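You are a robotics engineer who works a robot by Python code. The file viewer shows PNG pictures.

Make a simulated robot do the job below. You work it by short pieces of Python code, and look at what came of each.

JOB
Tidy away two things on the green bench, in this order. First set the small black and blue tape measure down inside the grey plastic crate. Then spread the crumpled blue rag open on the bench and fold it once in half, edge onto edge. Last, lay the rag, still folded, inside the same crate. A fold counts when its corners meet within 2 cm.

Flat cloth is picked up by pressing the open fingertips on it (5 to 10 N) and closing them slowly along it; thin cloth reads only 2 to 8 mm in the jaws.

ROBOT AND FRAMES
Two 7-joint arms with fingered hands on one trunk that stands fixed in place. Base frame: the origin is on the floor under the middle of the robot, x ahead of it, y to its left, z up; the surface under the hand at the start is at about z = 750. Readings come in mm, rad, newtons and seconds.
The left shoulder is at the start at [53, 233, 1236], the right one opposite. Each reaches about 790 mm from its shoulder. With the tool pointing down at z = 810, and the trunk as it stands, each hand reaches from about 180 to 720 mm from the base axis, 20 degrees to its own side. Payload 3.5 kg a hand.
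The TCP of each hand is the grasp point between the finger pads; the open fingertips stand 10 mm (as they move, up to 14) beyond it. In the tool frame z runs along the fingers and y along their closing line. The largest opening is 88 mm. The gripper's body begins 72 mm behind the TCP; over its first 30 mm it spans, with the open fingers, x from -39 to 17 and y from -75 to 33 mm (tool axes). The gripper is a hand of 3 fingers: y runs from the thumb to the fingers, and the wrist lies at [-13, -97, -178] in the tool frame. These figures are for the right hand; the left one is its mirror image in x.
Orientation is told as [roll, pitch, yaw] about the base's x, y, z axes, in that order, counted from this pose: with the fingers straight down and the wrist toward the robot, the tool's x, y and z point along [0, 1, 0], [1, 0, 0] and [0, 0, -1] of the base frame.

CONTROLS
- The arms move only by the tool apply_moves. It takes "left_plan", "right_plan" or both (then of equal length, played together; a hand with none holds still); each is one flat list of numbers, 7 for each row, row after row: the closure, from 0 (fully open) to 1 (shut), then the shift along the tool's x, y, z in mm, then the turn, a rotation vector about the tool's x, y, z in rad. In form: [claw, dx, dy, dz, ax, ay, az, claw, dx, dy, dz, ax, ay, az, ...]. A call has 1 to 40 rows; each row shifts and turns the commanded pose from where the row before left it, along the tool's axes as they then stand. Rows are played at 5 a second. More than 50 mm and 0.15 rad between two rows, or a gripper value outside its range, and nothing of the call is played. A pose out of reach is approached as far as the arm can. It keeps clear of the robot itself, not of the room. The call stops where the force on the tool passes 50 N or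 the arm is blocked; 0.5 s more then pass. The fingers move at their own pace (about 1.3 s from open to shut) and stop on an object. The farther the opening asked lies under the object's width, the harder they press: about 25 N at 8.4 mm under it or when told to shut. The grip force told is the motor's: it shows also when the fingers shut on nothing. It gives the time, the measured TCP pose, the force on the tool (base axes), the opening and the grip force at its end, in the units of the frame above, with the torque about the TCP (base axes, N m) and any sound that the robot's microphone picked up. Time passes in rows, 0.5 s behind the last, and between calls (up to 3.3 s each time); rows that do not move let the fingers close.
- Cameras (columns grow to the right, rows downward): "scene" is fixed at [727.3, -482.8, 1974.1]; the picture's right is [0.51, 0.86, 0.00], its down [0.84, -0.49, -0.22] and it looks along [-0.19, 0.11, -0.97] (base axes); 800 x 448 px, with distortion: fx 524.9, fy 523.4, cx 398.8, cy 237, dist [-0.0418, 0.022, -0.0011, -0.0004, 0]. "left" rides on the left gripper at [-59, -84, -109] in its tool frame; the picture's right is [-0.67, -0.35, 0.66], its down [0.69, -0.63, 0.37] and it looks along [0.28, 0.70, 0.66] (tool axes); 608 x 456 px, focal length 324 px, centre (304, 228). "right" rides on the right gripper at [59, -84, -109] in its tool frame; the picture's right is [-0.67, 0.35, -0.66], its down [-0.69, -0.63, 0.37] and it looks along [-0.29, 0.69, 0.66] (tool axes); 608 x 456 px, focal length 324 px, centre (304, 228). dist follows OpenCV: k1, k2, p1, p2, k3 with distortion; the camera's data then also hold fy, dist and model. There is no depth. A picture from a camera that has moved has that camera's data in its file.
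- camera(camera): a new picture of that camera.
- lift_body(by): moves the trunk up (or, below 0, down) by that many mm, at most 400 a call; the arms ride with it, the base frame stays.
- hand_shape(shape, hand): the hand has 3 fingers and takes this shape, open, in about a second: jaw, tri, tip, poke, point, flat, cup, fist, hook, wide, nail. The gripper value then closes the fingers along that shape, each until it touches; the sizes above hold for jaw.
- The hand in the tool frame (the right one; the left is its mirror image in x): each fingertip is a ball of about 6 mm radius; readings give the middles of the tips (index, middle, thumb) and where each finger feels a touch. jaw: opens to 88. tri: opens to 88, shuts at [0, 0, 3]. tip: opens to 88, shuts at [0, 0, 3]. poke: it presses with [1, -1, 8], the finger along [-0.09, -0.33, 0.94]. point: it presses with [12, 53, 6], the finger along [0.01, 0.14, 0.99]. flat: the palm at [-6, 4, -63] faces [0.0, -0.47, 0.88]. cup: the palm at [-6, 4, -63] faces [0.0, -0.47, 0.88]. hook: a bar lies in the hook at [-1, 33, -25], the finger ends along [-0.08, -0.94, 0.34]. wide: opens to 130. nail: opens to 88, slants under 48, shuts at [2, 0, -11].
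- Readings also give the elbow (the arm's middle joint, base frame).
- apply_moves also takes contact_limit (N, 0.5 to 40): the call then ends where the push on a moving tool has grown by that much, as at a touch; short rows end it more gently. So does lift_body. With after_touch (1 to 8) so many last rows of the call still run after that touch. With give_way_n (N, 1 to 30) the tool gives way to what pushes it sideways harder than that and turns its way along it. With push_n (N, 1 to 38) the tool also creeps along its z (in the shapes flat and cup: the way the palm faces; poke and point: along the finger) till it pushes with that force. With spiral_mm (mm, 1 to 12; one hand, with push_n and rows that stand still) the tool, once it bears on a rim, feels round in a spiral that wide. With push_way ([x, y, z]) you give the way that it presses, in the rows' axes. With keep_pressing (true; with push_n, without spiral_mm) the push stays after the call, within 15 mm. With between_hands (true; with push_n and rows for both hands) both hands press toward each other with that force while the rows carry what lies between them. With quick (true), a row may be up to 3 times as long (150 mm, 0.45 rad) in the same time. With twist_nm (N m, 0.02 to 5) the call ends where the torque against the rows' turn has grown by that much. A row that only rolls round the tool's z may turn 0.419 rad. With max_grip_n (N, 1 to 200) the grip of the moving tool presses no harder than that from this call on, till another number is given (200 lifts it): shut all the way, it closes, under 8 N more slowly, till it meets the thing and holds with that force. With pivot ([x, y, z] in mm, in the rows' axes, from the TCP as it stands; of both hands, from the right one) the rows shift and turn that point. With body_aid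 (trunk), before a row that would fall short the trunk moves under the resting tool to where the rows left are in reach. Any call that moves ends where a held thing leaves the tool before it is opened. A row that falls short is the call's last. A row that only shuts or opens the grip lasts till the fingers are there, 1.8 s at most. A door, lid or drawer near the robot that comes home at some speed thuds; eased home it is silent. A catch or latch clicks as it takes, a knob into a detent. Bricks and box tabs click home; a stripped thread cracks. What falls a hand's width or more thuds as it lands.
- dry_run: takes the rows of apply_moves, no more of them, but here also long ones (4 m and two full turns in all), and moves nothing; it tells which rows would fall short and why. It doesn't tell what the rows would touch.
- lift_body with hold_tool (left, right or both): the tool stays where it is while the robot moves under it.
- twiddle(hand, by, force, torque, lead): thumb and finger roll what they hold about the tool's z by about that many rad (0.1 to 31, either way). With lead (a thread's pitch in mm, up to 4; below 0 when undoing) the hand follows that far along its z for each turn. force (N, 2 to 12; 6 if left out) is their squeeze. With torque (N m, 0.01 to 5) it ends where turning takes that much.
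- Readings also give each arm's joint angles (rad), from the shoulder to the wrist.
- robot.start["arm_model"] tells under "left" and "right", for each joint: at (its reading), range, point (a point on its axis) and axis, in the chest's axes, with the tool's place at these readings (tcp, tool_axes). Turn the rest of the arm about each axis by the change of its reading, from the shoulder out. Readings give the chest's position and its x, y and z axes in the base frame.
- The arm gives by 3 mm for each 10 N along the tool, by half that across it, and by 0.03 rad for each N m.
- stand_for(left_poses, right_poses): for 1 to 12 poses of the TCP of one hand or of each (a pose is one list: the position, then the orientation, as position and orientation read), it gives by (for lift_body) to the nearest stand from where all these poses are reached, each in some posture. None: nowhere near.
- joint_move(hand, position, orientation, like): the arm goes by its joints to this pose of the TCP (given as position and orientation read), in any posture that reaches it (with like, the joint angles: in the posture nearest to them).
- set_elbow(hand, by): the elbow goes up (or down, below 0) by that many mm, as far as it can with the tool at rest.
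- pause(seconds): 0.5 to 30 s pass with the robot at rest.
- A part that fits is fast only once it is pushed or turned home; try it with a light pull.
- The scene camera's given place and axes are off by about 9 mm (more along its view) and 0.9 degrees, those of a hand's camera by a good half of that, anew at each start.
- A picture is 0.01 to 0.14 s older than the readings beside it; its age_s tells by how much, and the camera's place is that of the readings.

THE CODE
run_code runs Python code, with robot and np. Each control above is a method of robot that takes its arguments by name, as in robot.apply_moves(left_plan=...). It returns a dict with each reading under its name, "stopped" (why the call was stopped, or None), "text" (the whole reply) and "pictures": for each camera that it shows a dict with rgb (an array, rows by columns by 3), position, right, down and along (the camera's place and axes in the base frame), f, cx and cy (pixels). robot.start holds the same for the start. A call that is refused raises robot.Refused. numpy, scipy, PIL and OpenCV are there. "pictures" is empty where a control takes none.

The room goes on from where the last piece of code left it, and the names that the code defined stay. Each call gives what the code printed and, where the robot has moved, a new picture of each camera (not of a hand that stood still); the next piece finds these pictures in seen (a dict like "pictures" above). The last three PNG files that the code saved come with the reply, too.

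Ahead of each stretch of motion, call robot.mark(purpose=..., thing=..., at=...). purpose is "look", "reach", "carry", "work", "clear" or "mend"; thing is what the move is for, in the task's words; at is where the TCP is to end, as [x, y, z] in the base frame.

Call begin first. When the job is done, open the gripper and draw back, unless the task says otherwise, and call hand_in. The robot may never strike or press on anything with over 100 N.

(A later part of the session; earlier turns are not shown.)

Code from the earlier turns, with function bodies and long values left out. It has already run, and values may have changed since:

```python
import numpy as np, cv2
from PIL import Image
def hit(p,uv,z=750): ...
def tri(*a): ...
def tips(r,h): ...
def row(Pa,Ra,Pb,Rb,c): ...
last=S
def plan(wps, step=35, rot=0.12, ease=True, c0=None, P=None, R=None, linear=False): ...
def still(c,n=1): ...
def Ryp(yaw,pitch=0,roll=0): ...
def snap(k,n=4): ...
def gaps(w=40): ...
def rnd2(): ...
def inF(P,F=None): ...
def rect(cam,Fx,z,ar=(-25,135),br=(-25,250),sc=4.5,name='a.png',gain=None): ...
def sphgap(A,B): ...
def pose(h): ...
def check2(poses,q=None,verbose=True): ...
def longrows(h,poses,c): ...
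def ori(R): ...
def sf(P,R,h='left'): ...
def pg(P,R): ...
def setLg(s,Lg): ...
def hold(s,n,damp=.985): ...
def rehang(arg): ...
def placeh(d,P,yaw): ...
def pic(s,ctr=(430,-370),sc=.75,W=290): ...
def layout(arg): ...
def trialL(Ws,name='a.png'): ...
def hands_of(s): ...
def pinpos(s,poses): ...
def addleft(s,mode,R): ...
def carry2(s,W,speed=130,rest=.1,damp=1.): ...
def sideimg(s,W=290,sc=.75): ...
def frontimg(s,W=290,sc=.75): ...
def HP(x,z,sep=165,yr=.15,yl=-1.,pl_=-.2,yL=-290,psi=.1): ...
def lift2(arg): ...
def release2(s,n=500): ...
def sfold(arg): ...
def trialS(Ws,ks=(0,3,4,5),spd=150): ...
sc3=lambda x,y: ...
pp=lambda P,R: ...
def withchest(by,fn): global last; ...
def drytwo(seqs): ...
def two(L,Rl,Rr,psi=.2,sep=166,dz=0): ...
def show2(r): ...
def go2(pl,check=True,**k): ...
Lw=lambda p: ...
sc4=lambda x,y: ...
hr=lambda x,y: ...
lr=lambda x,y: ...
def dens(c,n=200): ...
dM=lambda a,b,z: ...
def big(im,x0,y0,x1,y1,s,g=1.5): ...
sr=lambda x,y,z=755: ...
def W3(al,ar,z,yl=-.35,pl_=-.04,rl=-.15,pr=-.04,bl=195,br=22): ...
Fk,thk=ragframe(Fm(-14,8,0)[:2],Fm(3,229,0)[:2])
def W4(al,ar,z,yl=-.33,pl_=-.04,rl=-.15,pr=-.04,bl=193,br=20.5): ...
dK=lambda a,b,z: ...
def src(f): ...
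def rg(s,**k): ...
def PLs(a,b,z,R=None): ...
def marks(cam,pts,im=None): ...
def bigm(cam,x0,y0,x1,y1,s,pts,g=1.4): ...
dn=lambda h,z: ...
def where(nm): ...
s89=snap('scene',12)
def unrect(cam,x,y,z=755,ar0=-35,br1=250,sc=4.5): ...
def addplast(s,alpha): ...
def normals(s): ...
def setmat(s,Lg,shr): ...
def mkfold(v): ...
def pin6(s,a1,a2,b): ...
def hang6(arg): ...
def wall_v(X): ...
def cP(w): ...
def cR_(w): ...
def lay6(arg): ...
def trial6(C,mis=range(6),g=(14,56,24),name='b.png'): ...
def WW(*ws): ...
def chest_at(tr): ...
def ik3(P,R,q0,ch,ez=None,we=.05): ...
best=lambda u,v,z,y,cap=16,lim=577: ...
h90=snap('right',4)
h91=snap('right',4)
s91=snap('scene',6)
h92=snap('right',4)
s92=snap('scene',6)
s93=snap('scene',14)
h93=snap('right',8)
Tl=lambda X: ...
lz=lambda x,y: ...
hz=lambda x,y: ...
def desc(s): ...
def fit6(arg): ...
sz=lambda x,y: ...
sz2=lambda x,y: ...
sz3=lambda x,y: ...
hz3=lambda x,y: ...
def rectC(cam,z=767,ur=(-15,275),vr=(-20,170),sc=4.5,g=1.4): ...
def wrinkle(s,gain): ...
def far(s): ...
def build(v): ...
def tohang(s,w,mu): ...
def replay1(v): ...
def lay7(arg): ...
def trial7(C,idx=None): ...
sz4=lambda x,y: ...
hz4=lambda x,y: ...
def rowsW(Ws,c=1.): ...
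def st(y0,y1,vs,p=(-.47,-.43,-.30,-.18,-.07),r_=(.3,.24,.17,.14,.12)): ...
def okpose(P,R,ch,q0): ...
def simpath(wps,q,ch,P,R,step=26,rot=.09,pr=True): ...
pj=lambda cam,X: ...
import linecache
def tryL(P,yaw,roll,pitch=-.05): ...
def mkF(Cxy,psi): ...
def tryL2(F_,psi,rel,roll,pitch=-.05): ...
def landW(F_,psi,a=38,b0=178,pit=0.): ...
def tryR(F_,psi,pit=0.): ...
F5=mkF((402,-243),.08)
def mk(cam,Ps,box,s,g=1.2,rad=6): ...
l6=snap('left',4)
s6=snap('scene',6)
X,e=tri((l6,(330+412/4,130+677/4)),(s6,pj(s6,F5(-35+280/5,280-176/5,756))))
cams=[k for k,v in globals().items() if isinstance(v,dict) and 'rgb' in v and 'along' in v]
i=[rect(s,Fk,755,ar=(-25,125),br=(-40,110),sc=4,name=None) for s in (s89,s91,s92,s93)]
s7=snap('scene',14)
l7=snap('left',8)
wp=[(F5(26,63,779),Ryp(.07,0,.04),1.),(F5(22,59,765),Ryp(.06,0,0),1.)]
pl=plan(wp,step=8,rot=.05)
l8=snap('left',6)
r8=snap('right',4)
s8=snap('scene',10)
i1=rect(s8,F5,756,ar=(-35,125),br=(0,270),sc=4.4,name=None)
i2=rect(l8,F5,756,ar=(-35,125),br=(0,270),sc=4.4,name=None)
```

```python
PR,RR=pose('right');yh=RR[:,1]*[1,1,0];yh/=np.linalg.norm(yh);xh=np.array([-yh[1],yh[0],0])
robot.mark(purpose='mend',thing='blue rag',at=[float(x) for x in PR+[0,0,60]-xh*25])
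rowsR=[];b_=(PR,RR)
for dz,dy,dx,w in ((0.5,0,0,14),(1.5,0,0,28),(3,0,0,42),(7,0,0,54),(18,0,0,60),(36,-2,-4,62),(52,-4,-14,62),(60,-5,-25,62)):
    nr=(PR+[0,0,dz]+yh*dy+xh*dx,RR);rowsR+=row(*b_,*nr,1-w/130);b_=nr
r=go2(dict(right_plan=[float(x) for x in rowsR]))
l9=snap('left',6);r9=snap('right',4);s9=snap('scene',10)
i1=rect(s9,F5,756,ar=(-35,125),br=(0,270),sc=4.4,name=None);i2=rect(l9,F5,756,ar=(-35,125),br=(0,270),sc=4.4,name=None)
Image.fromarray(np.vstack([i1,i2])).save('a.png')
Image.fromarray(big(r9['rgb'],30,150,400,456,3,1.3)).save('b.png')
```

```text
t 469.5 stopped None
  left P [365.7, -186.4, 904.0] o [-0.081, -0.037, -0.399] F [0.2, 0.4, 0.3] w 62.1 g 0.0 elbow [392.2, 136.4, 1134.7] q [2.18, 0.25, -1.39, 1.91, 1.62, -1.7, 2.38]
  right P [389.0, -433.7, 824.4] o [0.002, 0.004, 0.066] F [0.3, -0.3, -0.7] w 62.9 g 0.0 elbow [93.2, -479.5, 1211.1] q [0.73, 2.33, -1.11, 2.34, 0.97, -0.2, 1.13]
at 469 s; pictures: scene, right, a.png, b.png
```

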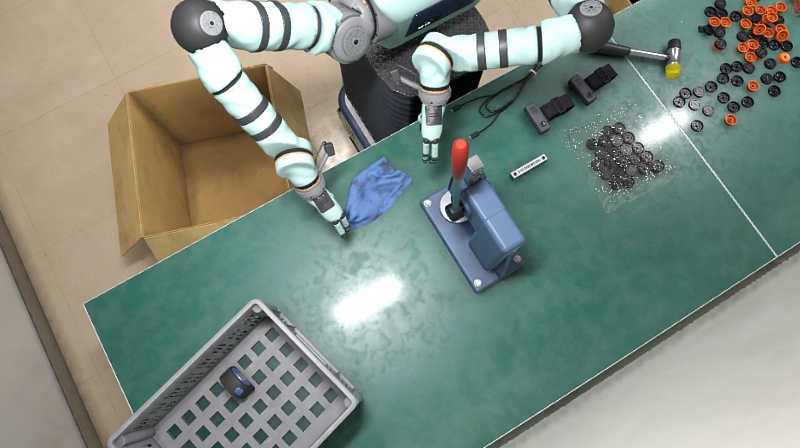

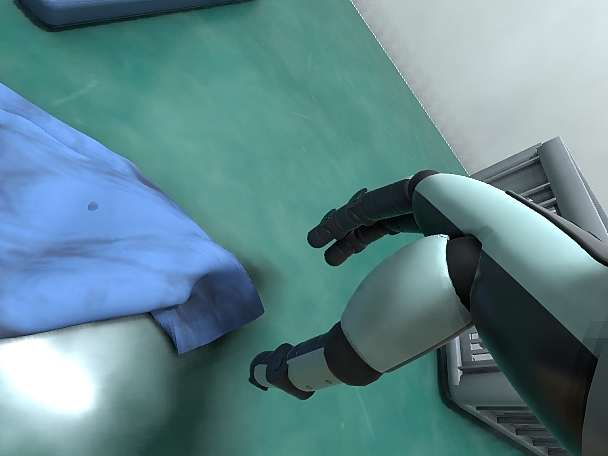

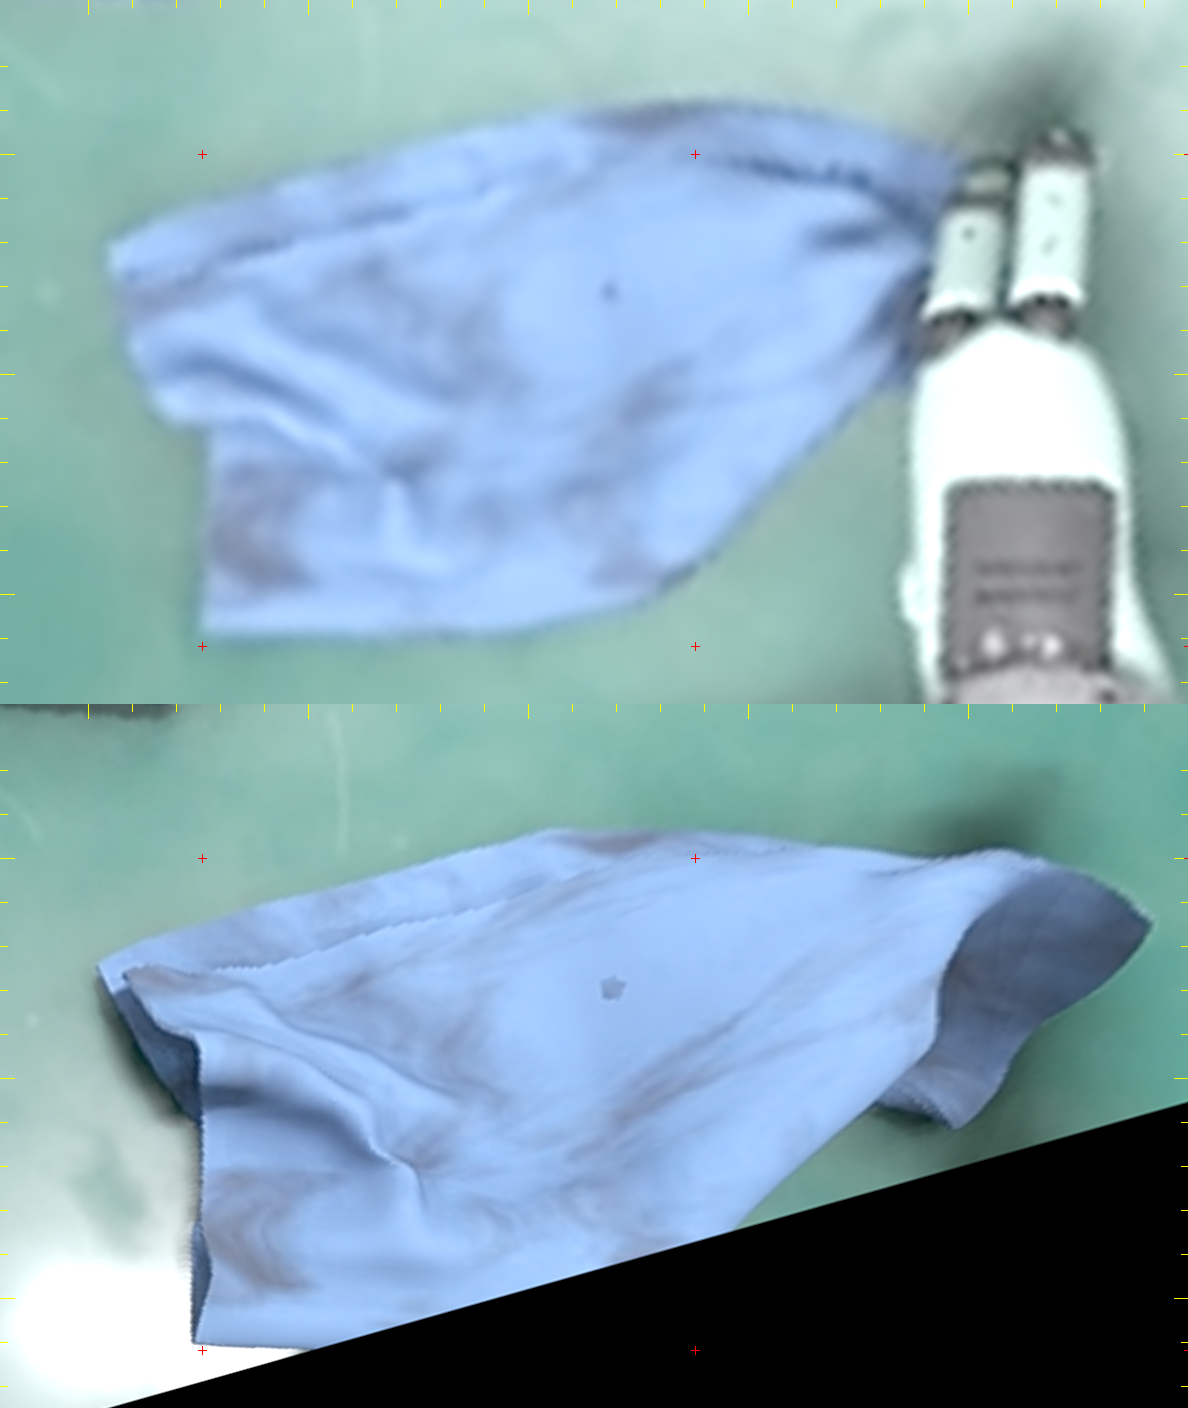

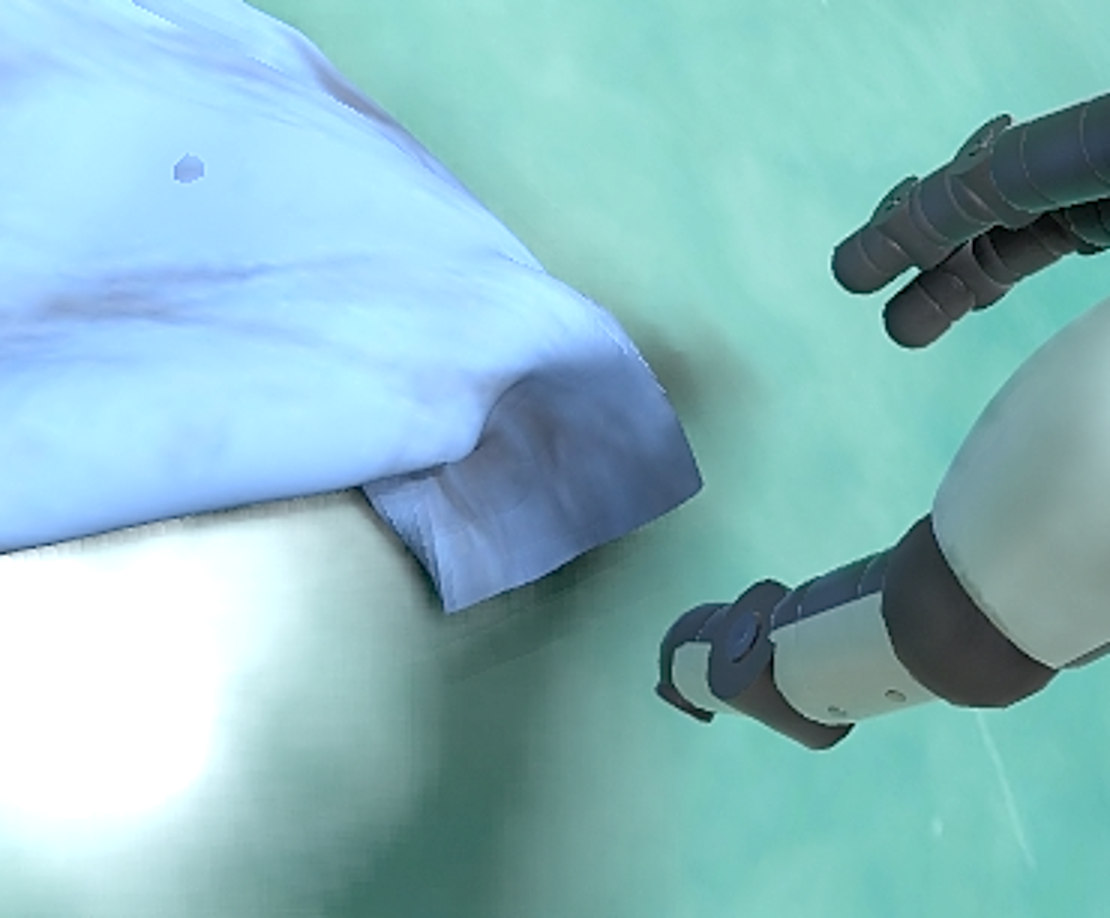

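```python
P1=F5(-62,-18,826);robot.mark(purpose='look',thing='blue rag',at=[float(x) for x in P1])
pl=plan([(P1,Ryp(.066,0,0),1-62/130)],step=22)
print(gaps(62))
r=go2(dict(right_plan=pl))
l10=snap('left',6);r10=snap('right',6);s10=snap('scene',14)
i1=rect(s10,F5,756,ar=(-35,125),br=(0,160),sc=5,name=None);i2=rect(r10,F5,756,ar=(-35,125),br=(0,160),sc=5,name=None)
Image.fromarray(np.hstack([i1,i2])).save('a.png')
Image.fromarray(big(r10['rgb'],0,230,300,456,4,1.3)).save('b.png')
```

```text
[186, 178, 161, 145, 130, 124]
t 471.2 stopped None
  left P [365.2, -185.9, 904.3] o [-0.08, -0.039, -0.397] F [0.6, 0.0, 0.0] w 62.1 g 0.0 elbow [392.2, 136.4, 1134.7] q [2.18, 0.25, -1.39, 1.92, 1.62, -1.7, 2.38]
  right P [483.2, -479.8, 826.1] o [-0.002, -0.002, 0.059] F [-0.9, 0.3, -0.3] w 62.6 g 0.0 elbow [211.9, -429.4, 1229.8] q [-0.23, 2.51, -0.39, 1.89, 1.13, 0.24, 1.09]
at 471 s; pictures: scene, right, a.png, b.png
```

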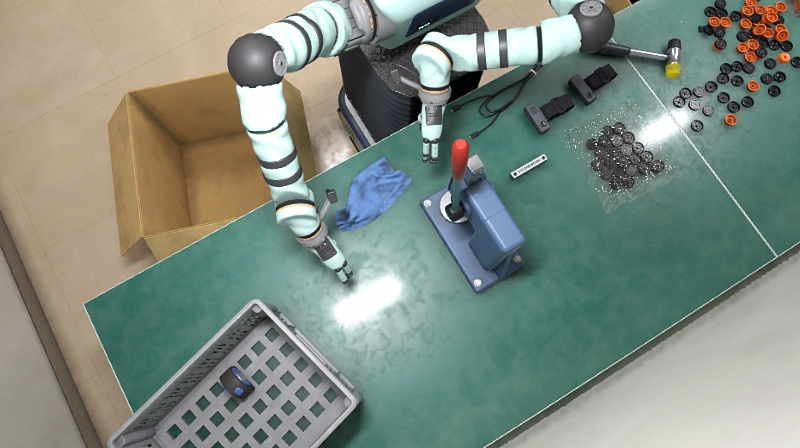

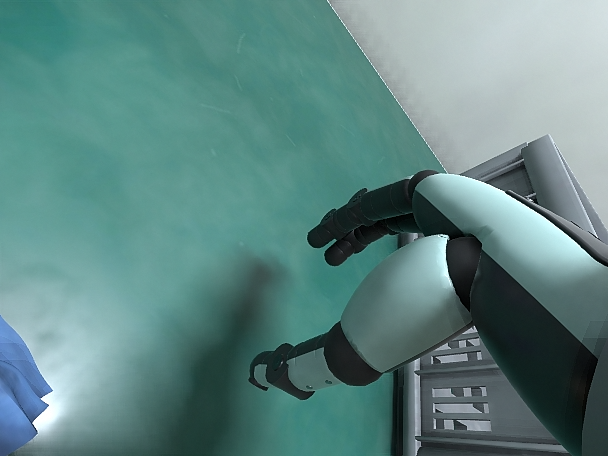

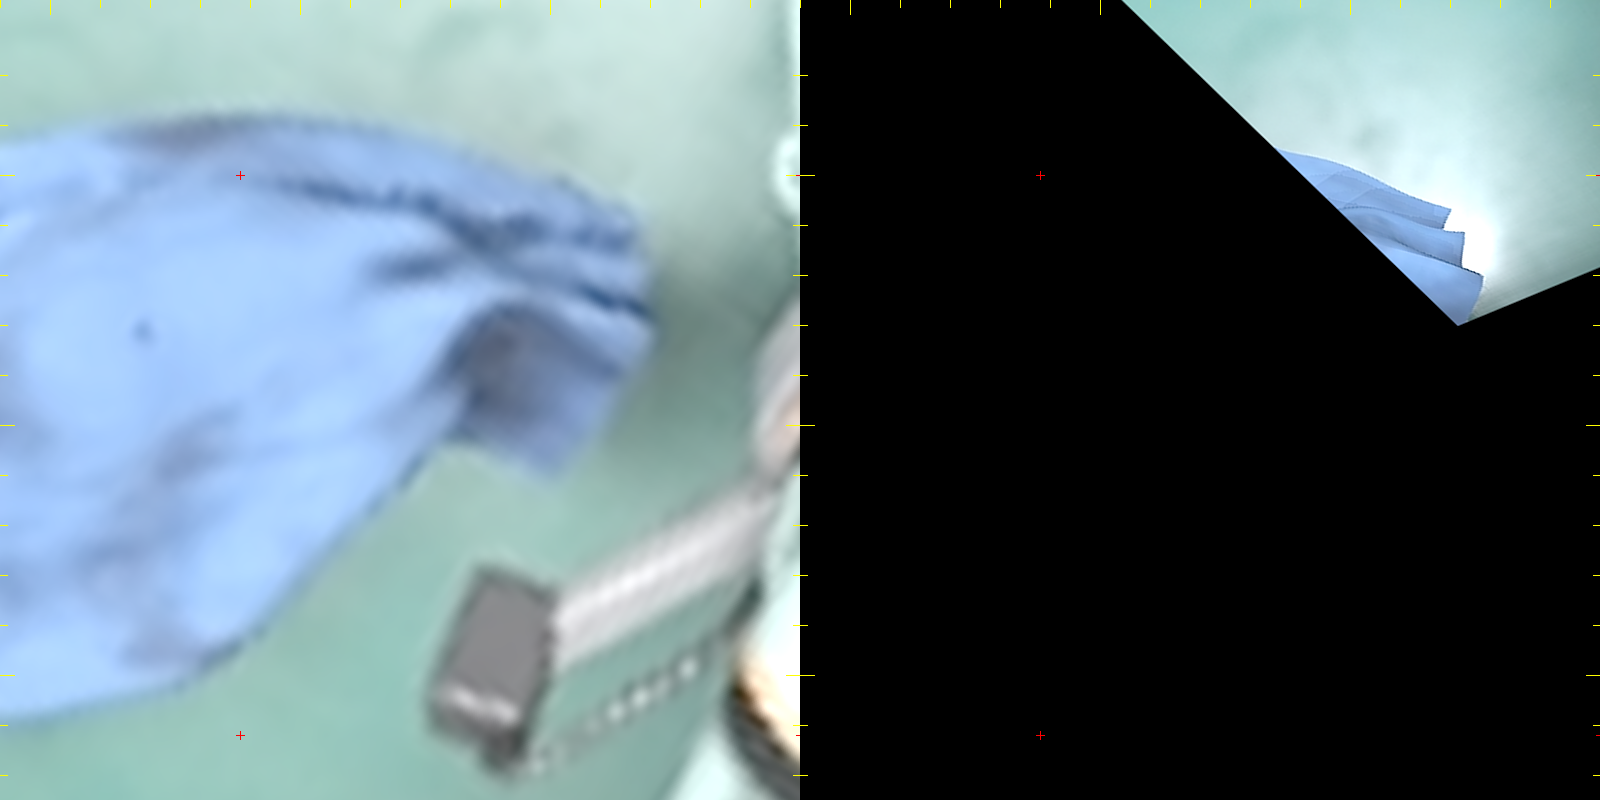

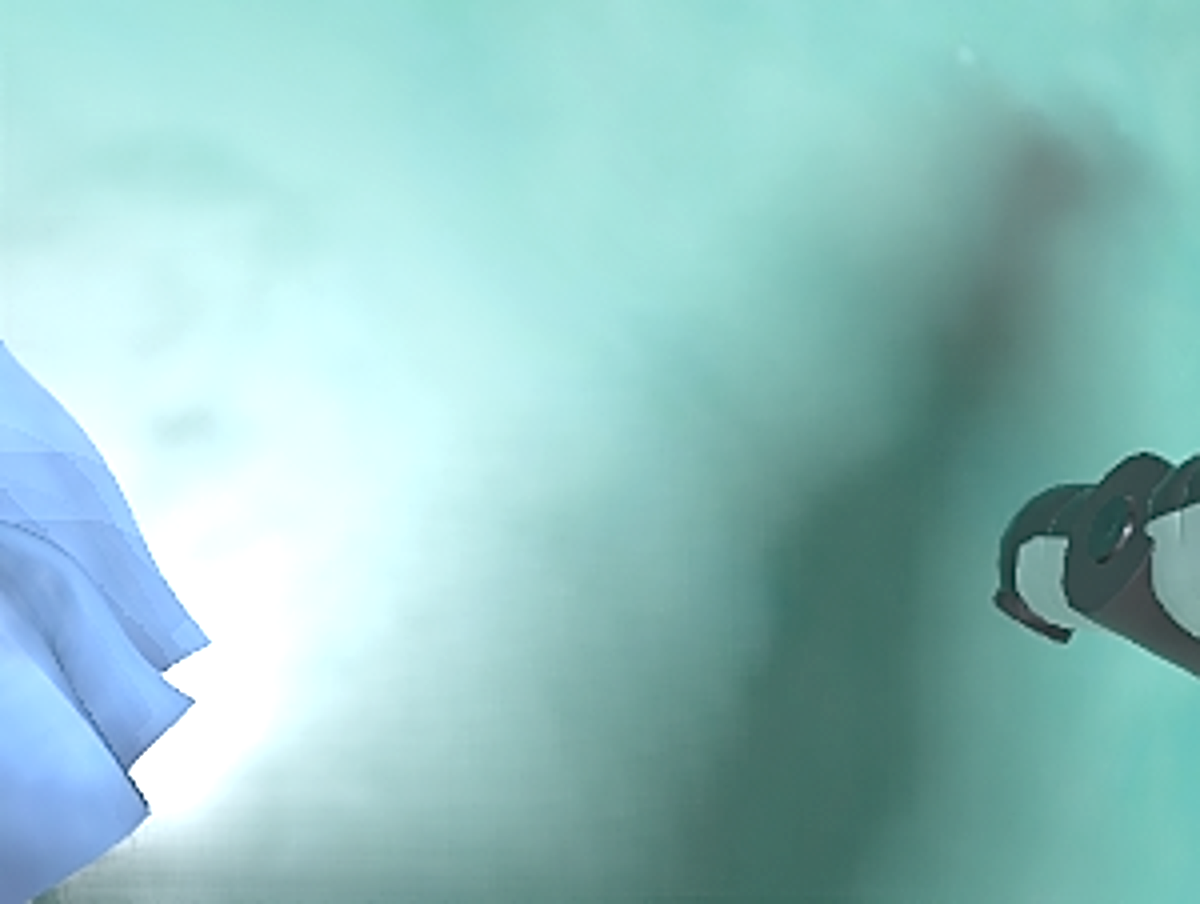

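```python
sp_=lambda x,y:pj(s10,F5(-35+y/5,160-x/5,756))
for nm,pr,cands in (('A',(52,390.3),((630,215),(632,205))),('B',(48.3,405),((645,258),(640,245),(650,275))),('crest',(37,432.5),((655,325),(652,305),(645,345)))):
    for c_ in cands:
        X,e=tri((s10,sp_(*c_)),(r10,pr));print(nm,c_,inF(X,F5),e)
pl9=pj(l9,F5(-35+(922-704)/4.4,270-1152/4.4,756))
X,e=tri((l9,pl9),(r9,(30+703/3,150+485/3)));print('crest tip L9/R9',inF(X,F5),e)
X,e=tri((r10,(37,432.5)),(r9,(30+703/3,150+485/3)));print('crest tip R10/R9',inF(X,F5),e)
X,e=tri((l9,pj(l9,F5(-35+(1128-704)/4.4,270-957/4.4,756))),(r9,(30+447/3,150+612/3)));print('crease corner',inF(X,F5),e)
print(inF(r10['position'],F5),inF(s10['position'],F5))
Image.fromarray(np.hstack([big(s10['rgb'],325,200,365,240,20,1.25),cv2.resize(big(r10['rgb'],0,336,120,456,7,1.2),(800,800))])).save('a.png')
```

```text
A (630, 215) [  6.8  32.  763.2] [1.6, 1.6]
A (632, 205) [  6.3  31.8 757.8] [1.8, 1.8]
B (645, 258) [ 12.1  29.4 773.9] [0.6, 0.6]
B (640, 245) [ 11.4  29.8 768.6] [1.6, 1.6]
B (650, 275) [ 13.   29.1 781.1] [0.6, 0.6]
crest (655, 325) [ 20.5  27.3 790. ] [0.3, 0.3]
crest (652, 305) [ 19.8  27.3 781. ] [1.0, 1.0]
crest (645, 345) [ 20.7  28.7 803. ] [0.5, 0.5]
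crest tip L9/R9 [ 19.9  24.3 772.9] [2.3, 2.3]
crest tip R10/R9 [ 20.3  26.  778.3] [0.2, 0.2]
crease corner [ 57.9  46.  749. ] [1.4, 1.4]
[ 21.3  44.7 936.2] [-306.   -39.  1978.9]
at 471 s; pictures: a.png
```

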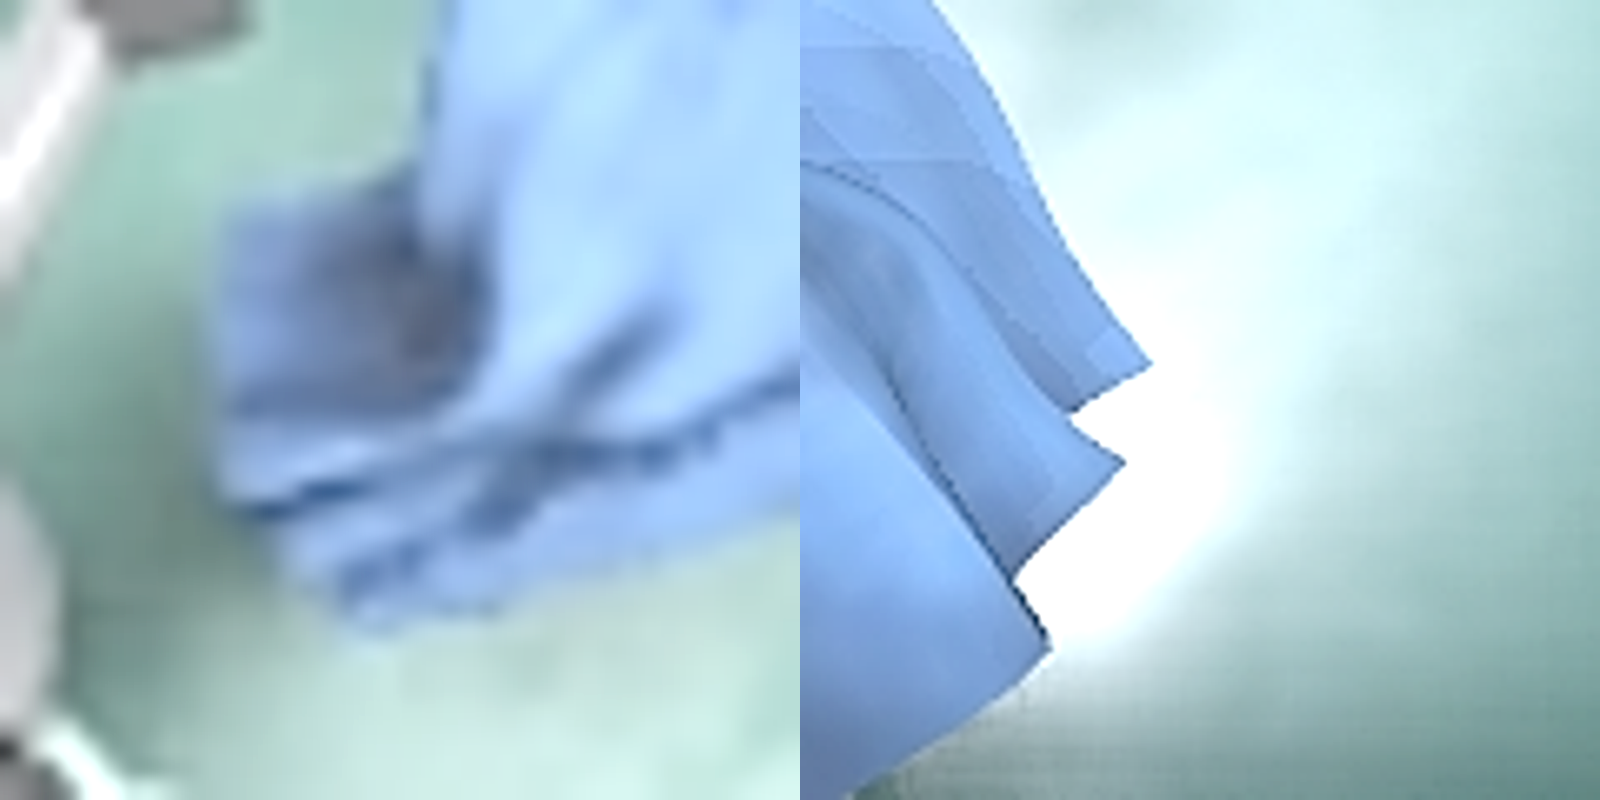

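```python
P1=F5(-22,35,815);robot.mark(purpose='reach',thing='blue rag',at=[float(x) for x in F5(22,58,762)])
pl=plan([(P1,Ryp(.066,0,0),1-62/130)],step=22)
print(gaps(62))
r=go2(dict(right_plan=pl))
r11=snap('right',6)
print([np.round(pj(r11,F5(*p)),0) for p in ((6,32,753),(11.5,29.5,764),(20,26,777))])
Image.fromarray(big(r11['rgb'],60,220,300,420,5,1.3)).save('b.png')
```

```text
[131, 146, 161, 176, 176]
t 472.6 stopped None
  left P [365.4, -185.9, 904.1] o [-0.081, -0.036, -0.399] F [0.2, -0.6, 0.1] w 62.1 g 0.0 elbow [391.3, 138.5, 1135.0] q [2.18, 0.25, -1.39, 1.92, 1.62, -1.7, 2.38]
  right P [438.8, -430.5, 815.6] o [-0.002, -0.005, 0.066] F [-0.2, -0.4, 0.0] w 62.6 g 0.0 elbow [138.1, -489.3, 1196.4] q [0.37, 2.24, -0.7, 2.2, 1.04, -0.24, 1.18]
[array([205., 366.]), array([213., 378.]), array([222., 398.])]
at 473 s; pictures: scene, right, b.png
```

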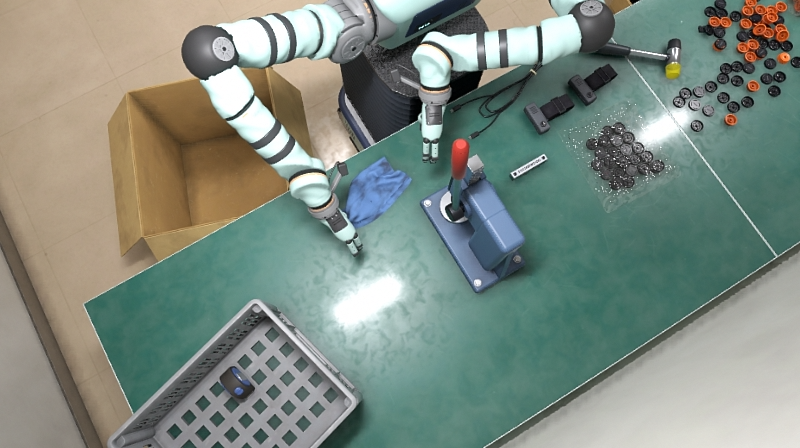

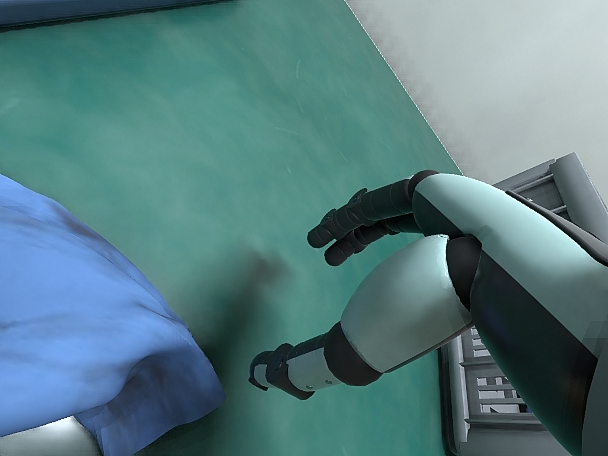

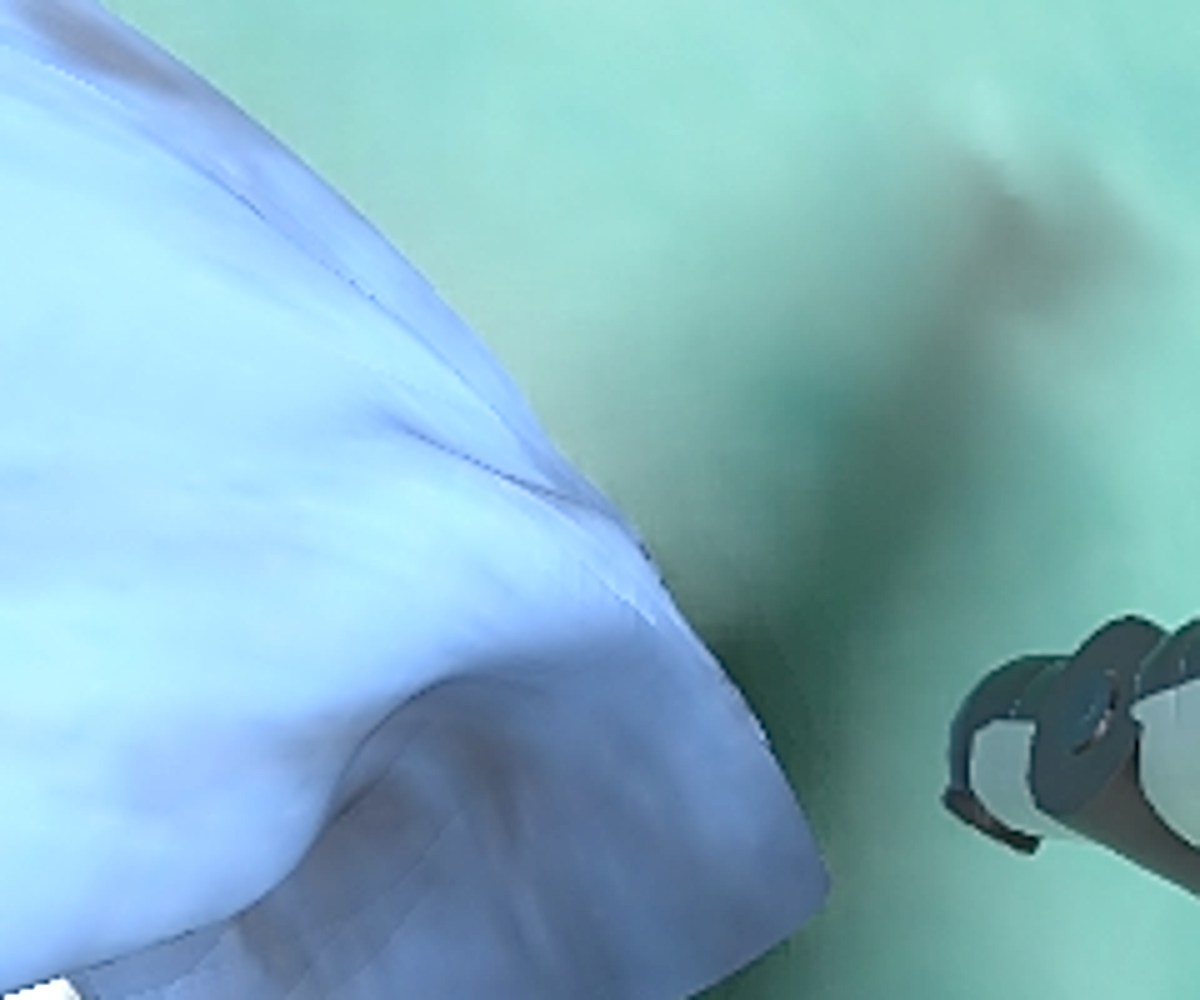

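```python
box=(170,320,250,420);im=np.ascontiguousarray(big(r11['rgb'],*box,10,1.4))
for pr,col in (((52,390.3),(255,0,0)),((48.3,405),(255,255,0)),((37,432.5),(255,0,255))):
    for z in range(752,790,4):
        X=hit(r10,pr,z);u,v=pj(r11,X);c_=(int((u+.5-box[0])*10),int((v+.5-box[1])*10));cv2.circle(im,c_,3,col,-1)
        if z%8==0: cv2.putText(im,str(z),(c_[0]+5,c_[1]+14),0,.45,col,1)
Image.fromarray(im).save('a.png')
X,e=tri((r10,(37,432.5)),(r11,(60+829/5-.5,220+885/5-.5)));print(inF(X,F5),e)
```

```text
[ 20.1  26.6 780.7] [0.2, 0.2]
at 473 s; pictures: a.png
```

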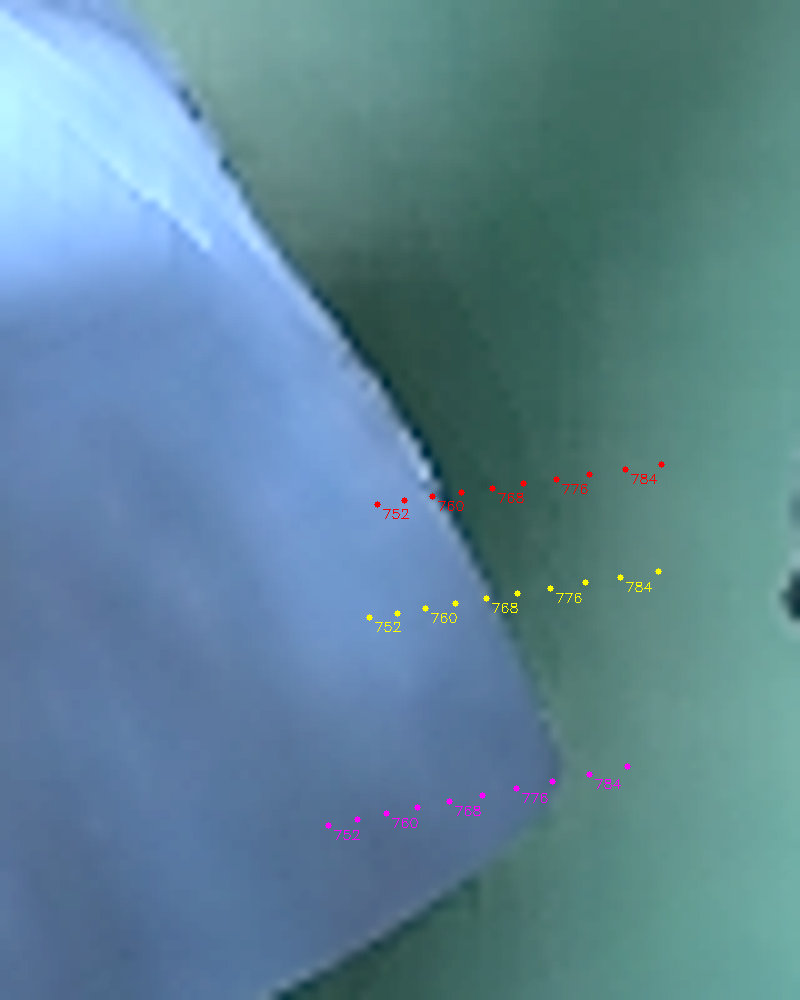

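```python
RG=Ryp(.066,0,0);cR=1-40/130;Pg=F5(18.5,56,0)
robot.mark(purpose='reach',thing='blue rag',at=[float(x) for x in Pg+[0,0,763]])
pl=plan([(F5(8,52,806),RG,1-46/130),(Pg+[0,0,786],RG,cR),(Pg+[0,0,768],RG,cR)],step=12,c0=1-62/130)
r=go2(dict(right_plan=pl))
print([inF(t_,F5).tolist() for t_ in tips(last,'right')],last['right_fingertips'])
l12=snap('left',6);r12=snap('right',4);s12=snap('scene',10)
Image.fromarray(np.hstack([big(r12['rgb'],200,200,400,400,4,1.5),cv2.resize(big(l12['rgb'],470,30,595,155,6,1.6),(800,800))])).save('a.png')
rect(s12,F5,756,ar=(-35,125),br=(0,160),sc=5,name='b.png');
```

```text
t 474.6 stopped None
  left P [365.4, -185.9, 904.2] o [-0.081, -0.036, -0.399] F [0.4, -0.3, 0.9] w 62.1 g 0.0 elbow [391.3, 138.5, 1135.0] q [2.18, 0.25, -1.39, 1.92, 1.62, -1.7, 2.38]
  right P [395.8, -411.7, 769.2] o [0.004, 0.002, 0.066] F [0.0, 0.1, -0.2] w 39.8 g 0.1 elbow [120.2, -509.3, 1160.9] q [0.73, 2.12, -1.16, 2.35, 0.53, -0.4, 1.59]
[[-6.7, 60.7, 766.1], [-5.6, 47.8, 766.7], [46.9, 57.2, 767.2]] [[4.7, 26.3, 3.1], [-8.2, 25.4, 2.4], [0.5, -27.2, 2.1]]
at 475 s; pictures: scene, right, a.png, b.png
```

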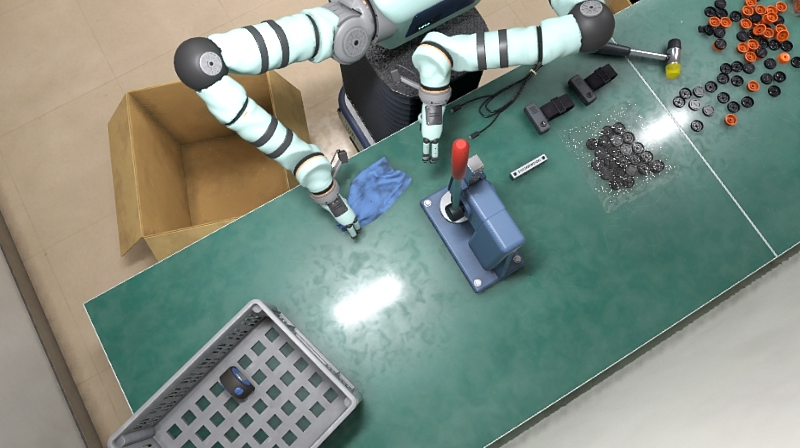

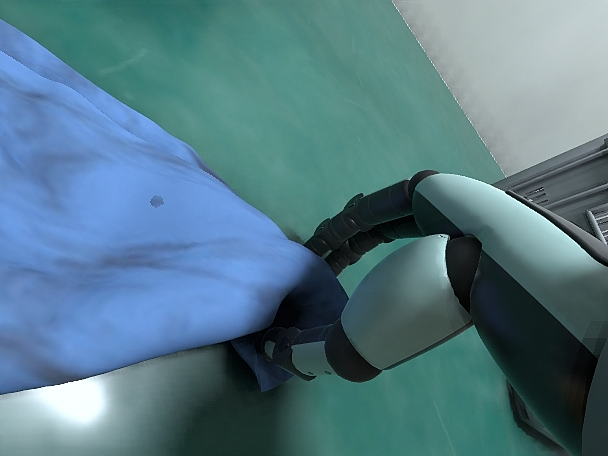

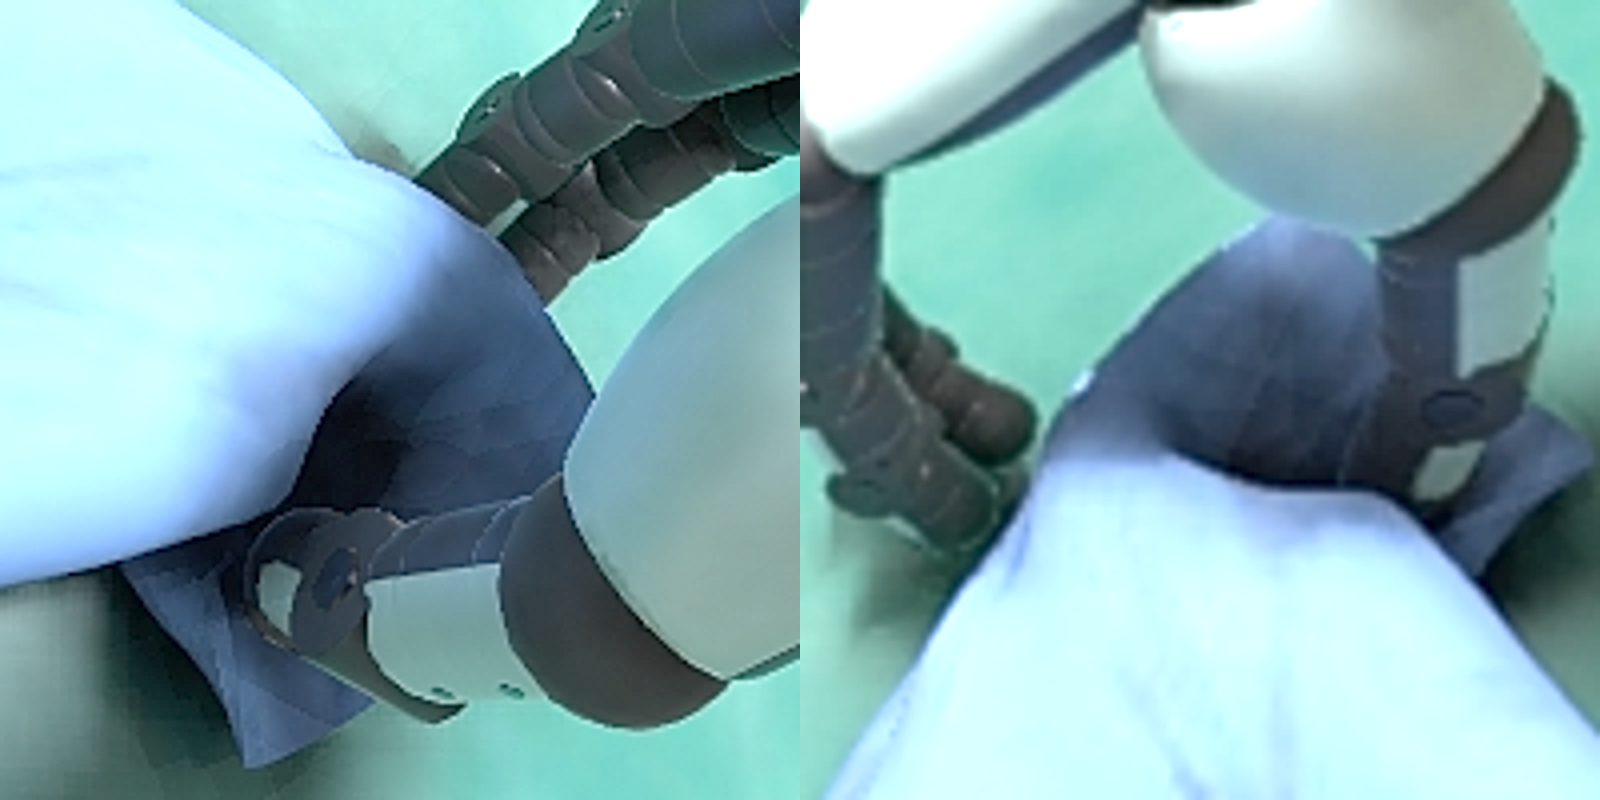

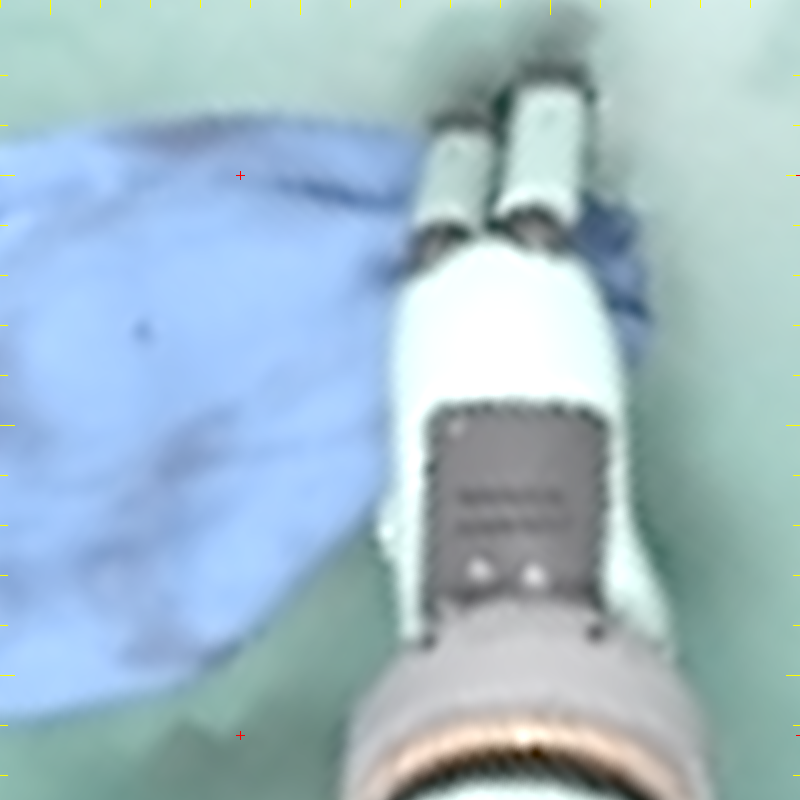

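```python
PR,RR=pose('right');yh=RR[:,1]*[1,1,0];yh/=np.linalg.norm(yh)
rowsR=[];b_=(PR,RR)
for dz,dy,w in ((-3,0,40),(-5,.3,36),(-6,.6,32),(-6.3,1,28),(-6.3,1.4,24),(-6.3,1.8,20),(-6.3,2.2,16),(-6.3,2.5,12),(-6.3,2.5,8),(-6.3,2.5,4),(-6.3,2.5,0)):
    nr=(PR+[0,0,dz]+yh*dy,RR);rowsR+=row(*b_,*nr,1-w/130);b_=nr
rowsR+=still(1.,2)
r=go2(dict(right_plan=[float(x) for x in rowsR]),max_grip_n=14)
print([inF(t_,F5).tolist() for t_ in tips(last,'right')],last['right_fingertips'])
l13=snap('left',6);r13=snap('right',4);s13=snap('scene',10)
Image.fromarray(np.hstack([big(r13['rgb'],200,200,400,400,4,1.5),cv2.resize(big(l13['rgb'],470,30,595,155,6,1.6),(800,800))])).save('a.png')
rect(s13,F5,756,ar=(-35,125),br=(0,270),sc=4.4,name='b.png');
```

```text
t 477.9 stopped None
  left P [365.4, -185.9, 904.1] o [-0.081, -0.036, -0.399] F [0.5, -0.3, 0.5] w 62.1 g 0.0 elbow [391.3, 138.5, 1135.0] q [2.18, 0.25, -1.39, 1.92, 1.62, -1.7, 2.38]
  right P [398.6, -411.3, 762.1] o [0.003, 0.002, 0.064] F [-0.1, 0.4, 1.2] w 8.5 g 14.0 elbow [124.7, -512.8, 1153.4] q [0.73, 2.09, -1.16, 2.33, 0.52, -0.41, 1.6]
[[9.8, 61.1, 759.6], [9.7, 47.3, 760.5], [21.7, 57.6, 762.5]] [[4.7, 7.0, 2.5], [-9.1, 7.3, 1.6], [1.0, -4.9, -0.4]]
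at 478 s; pictures: scene, right, a.png, b.png
```

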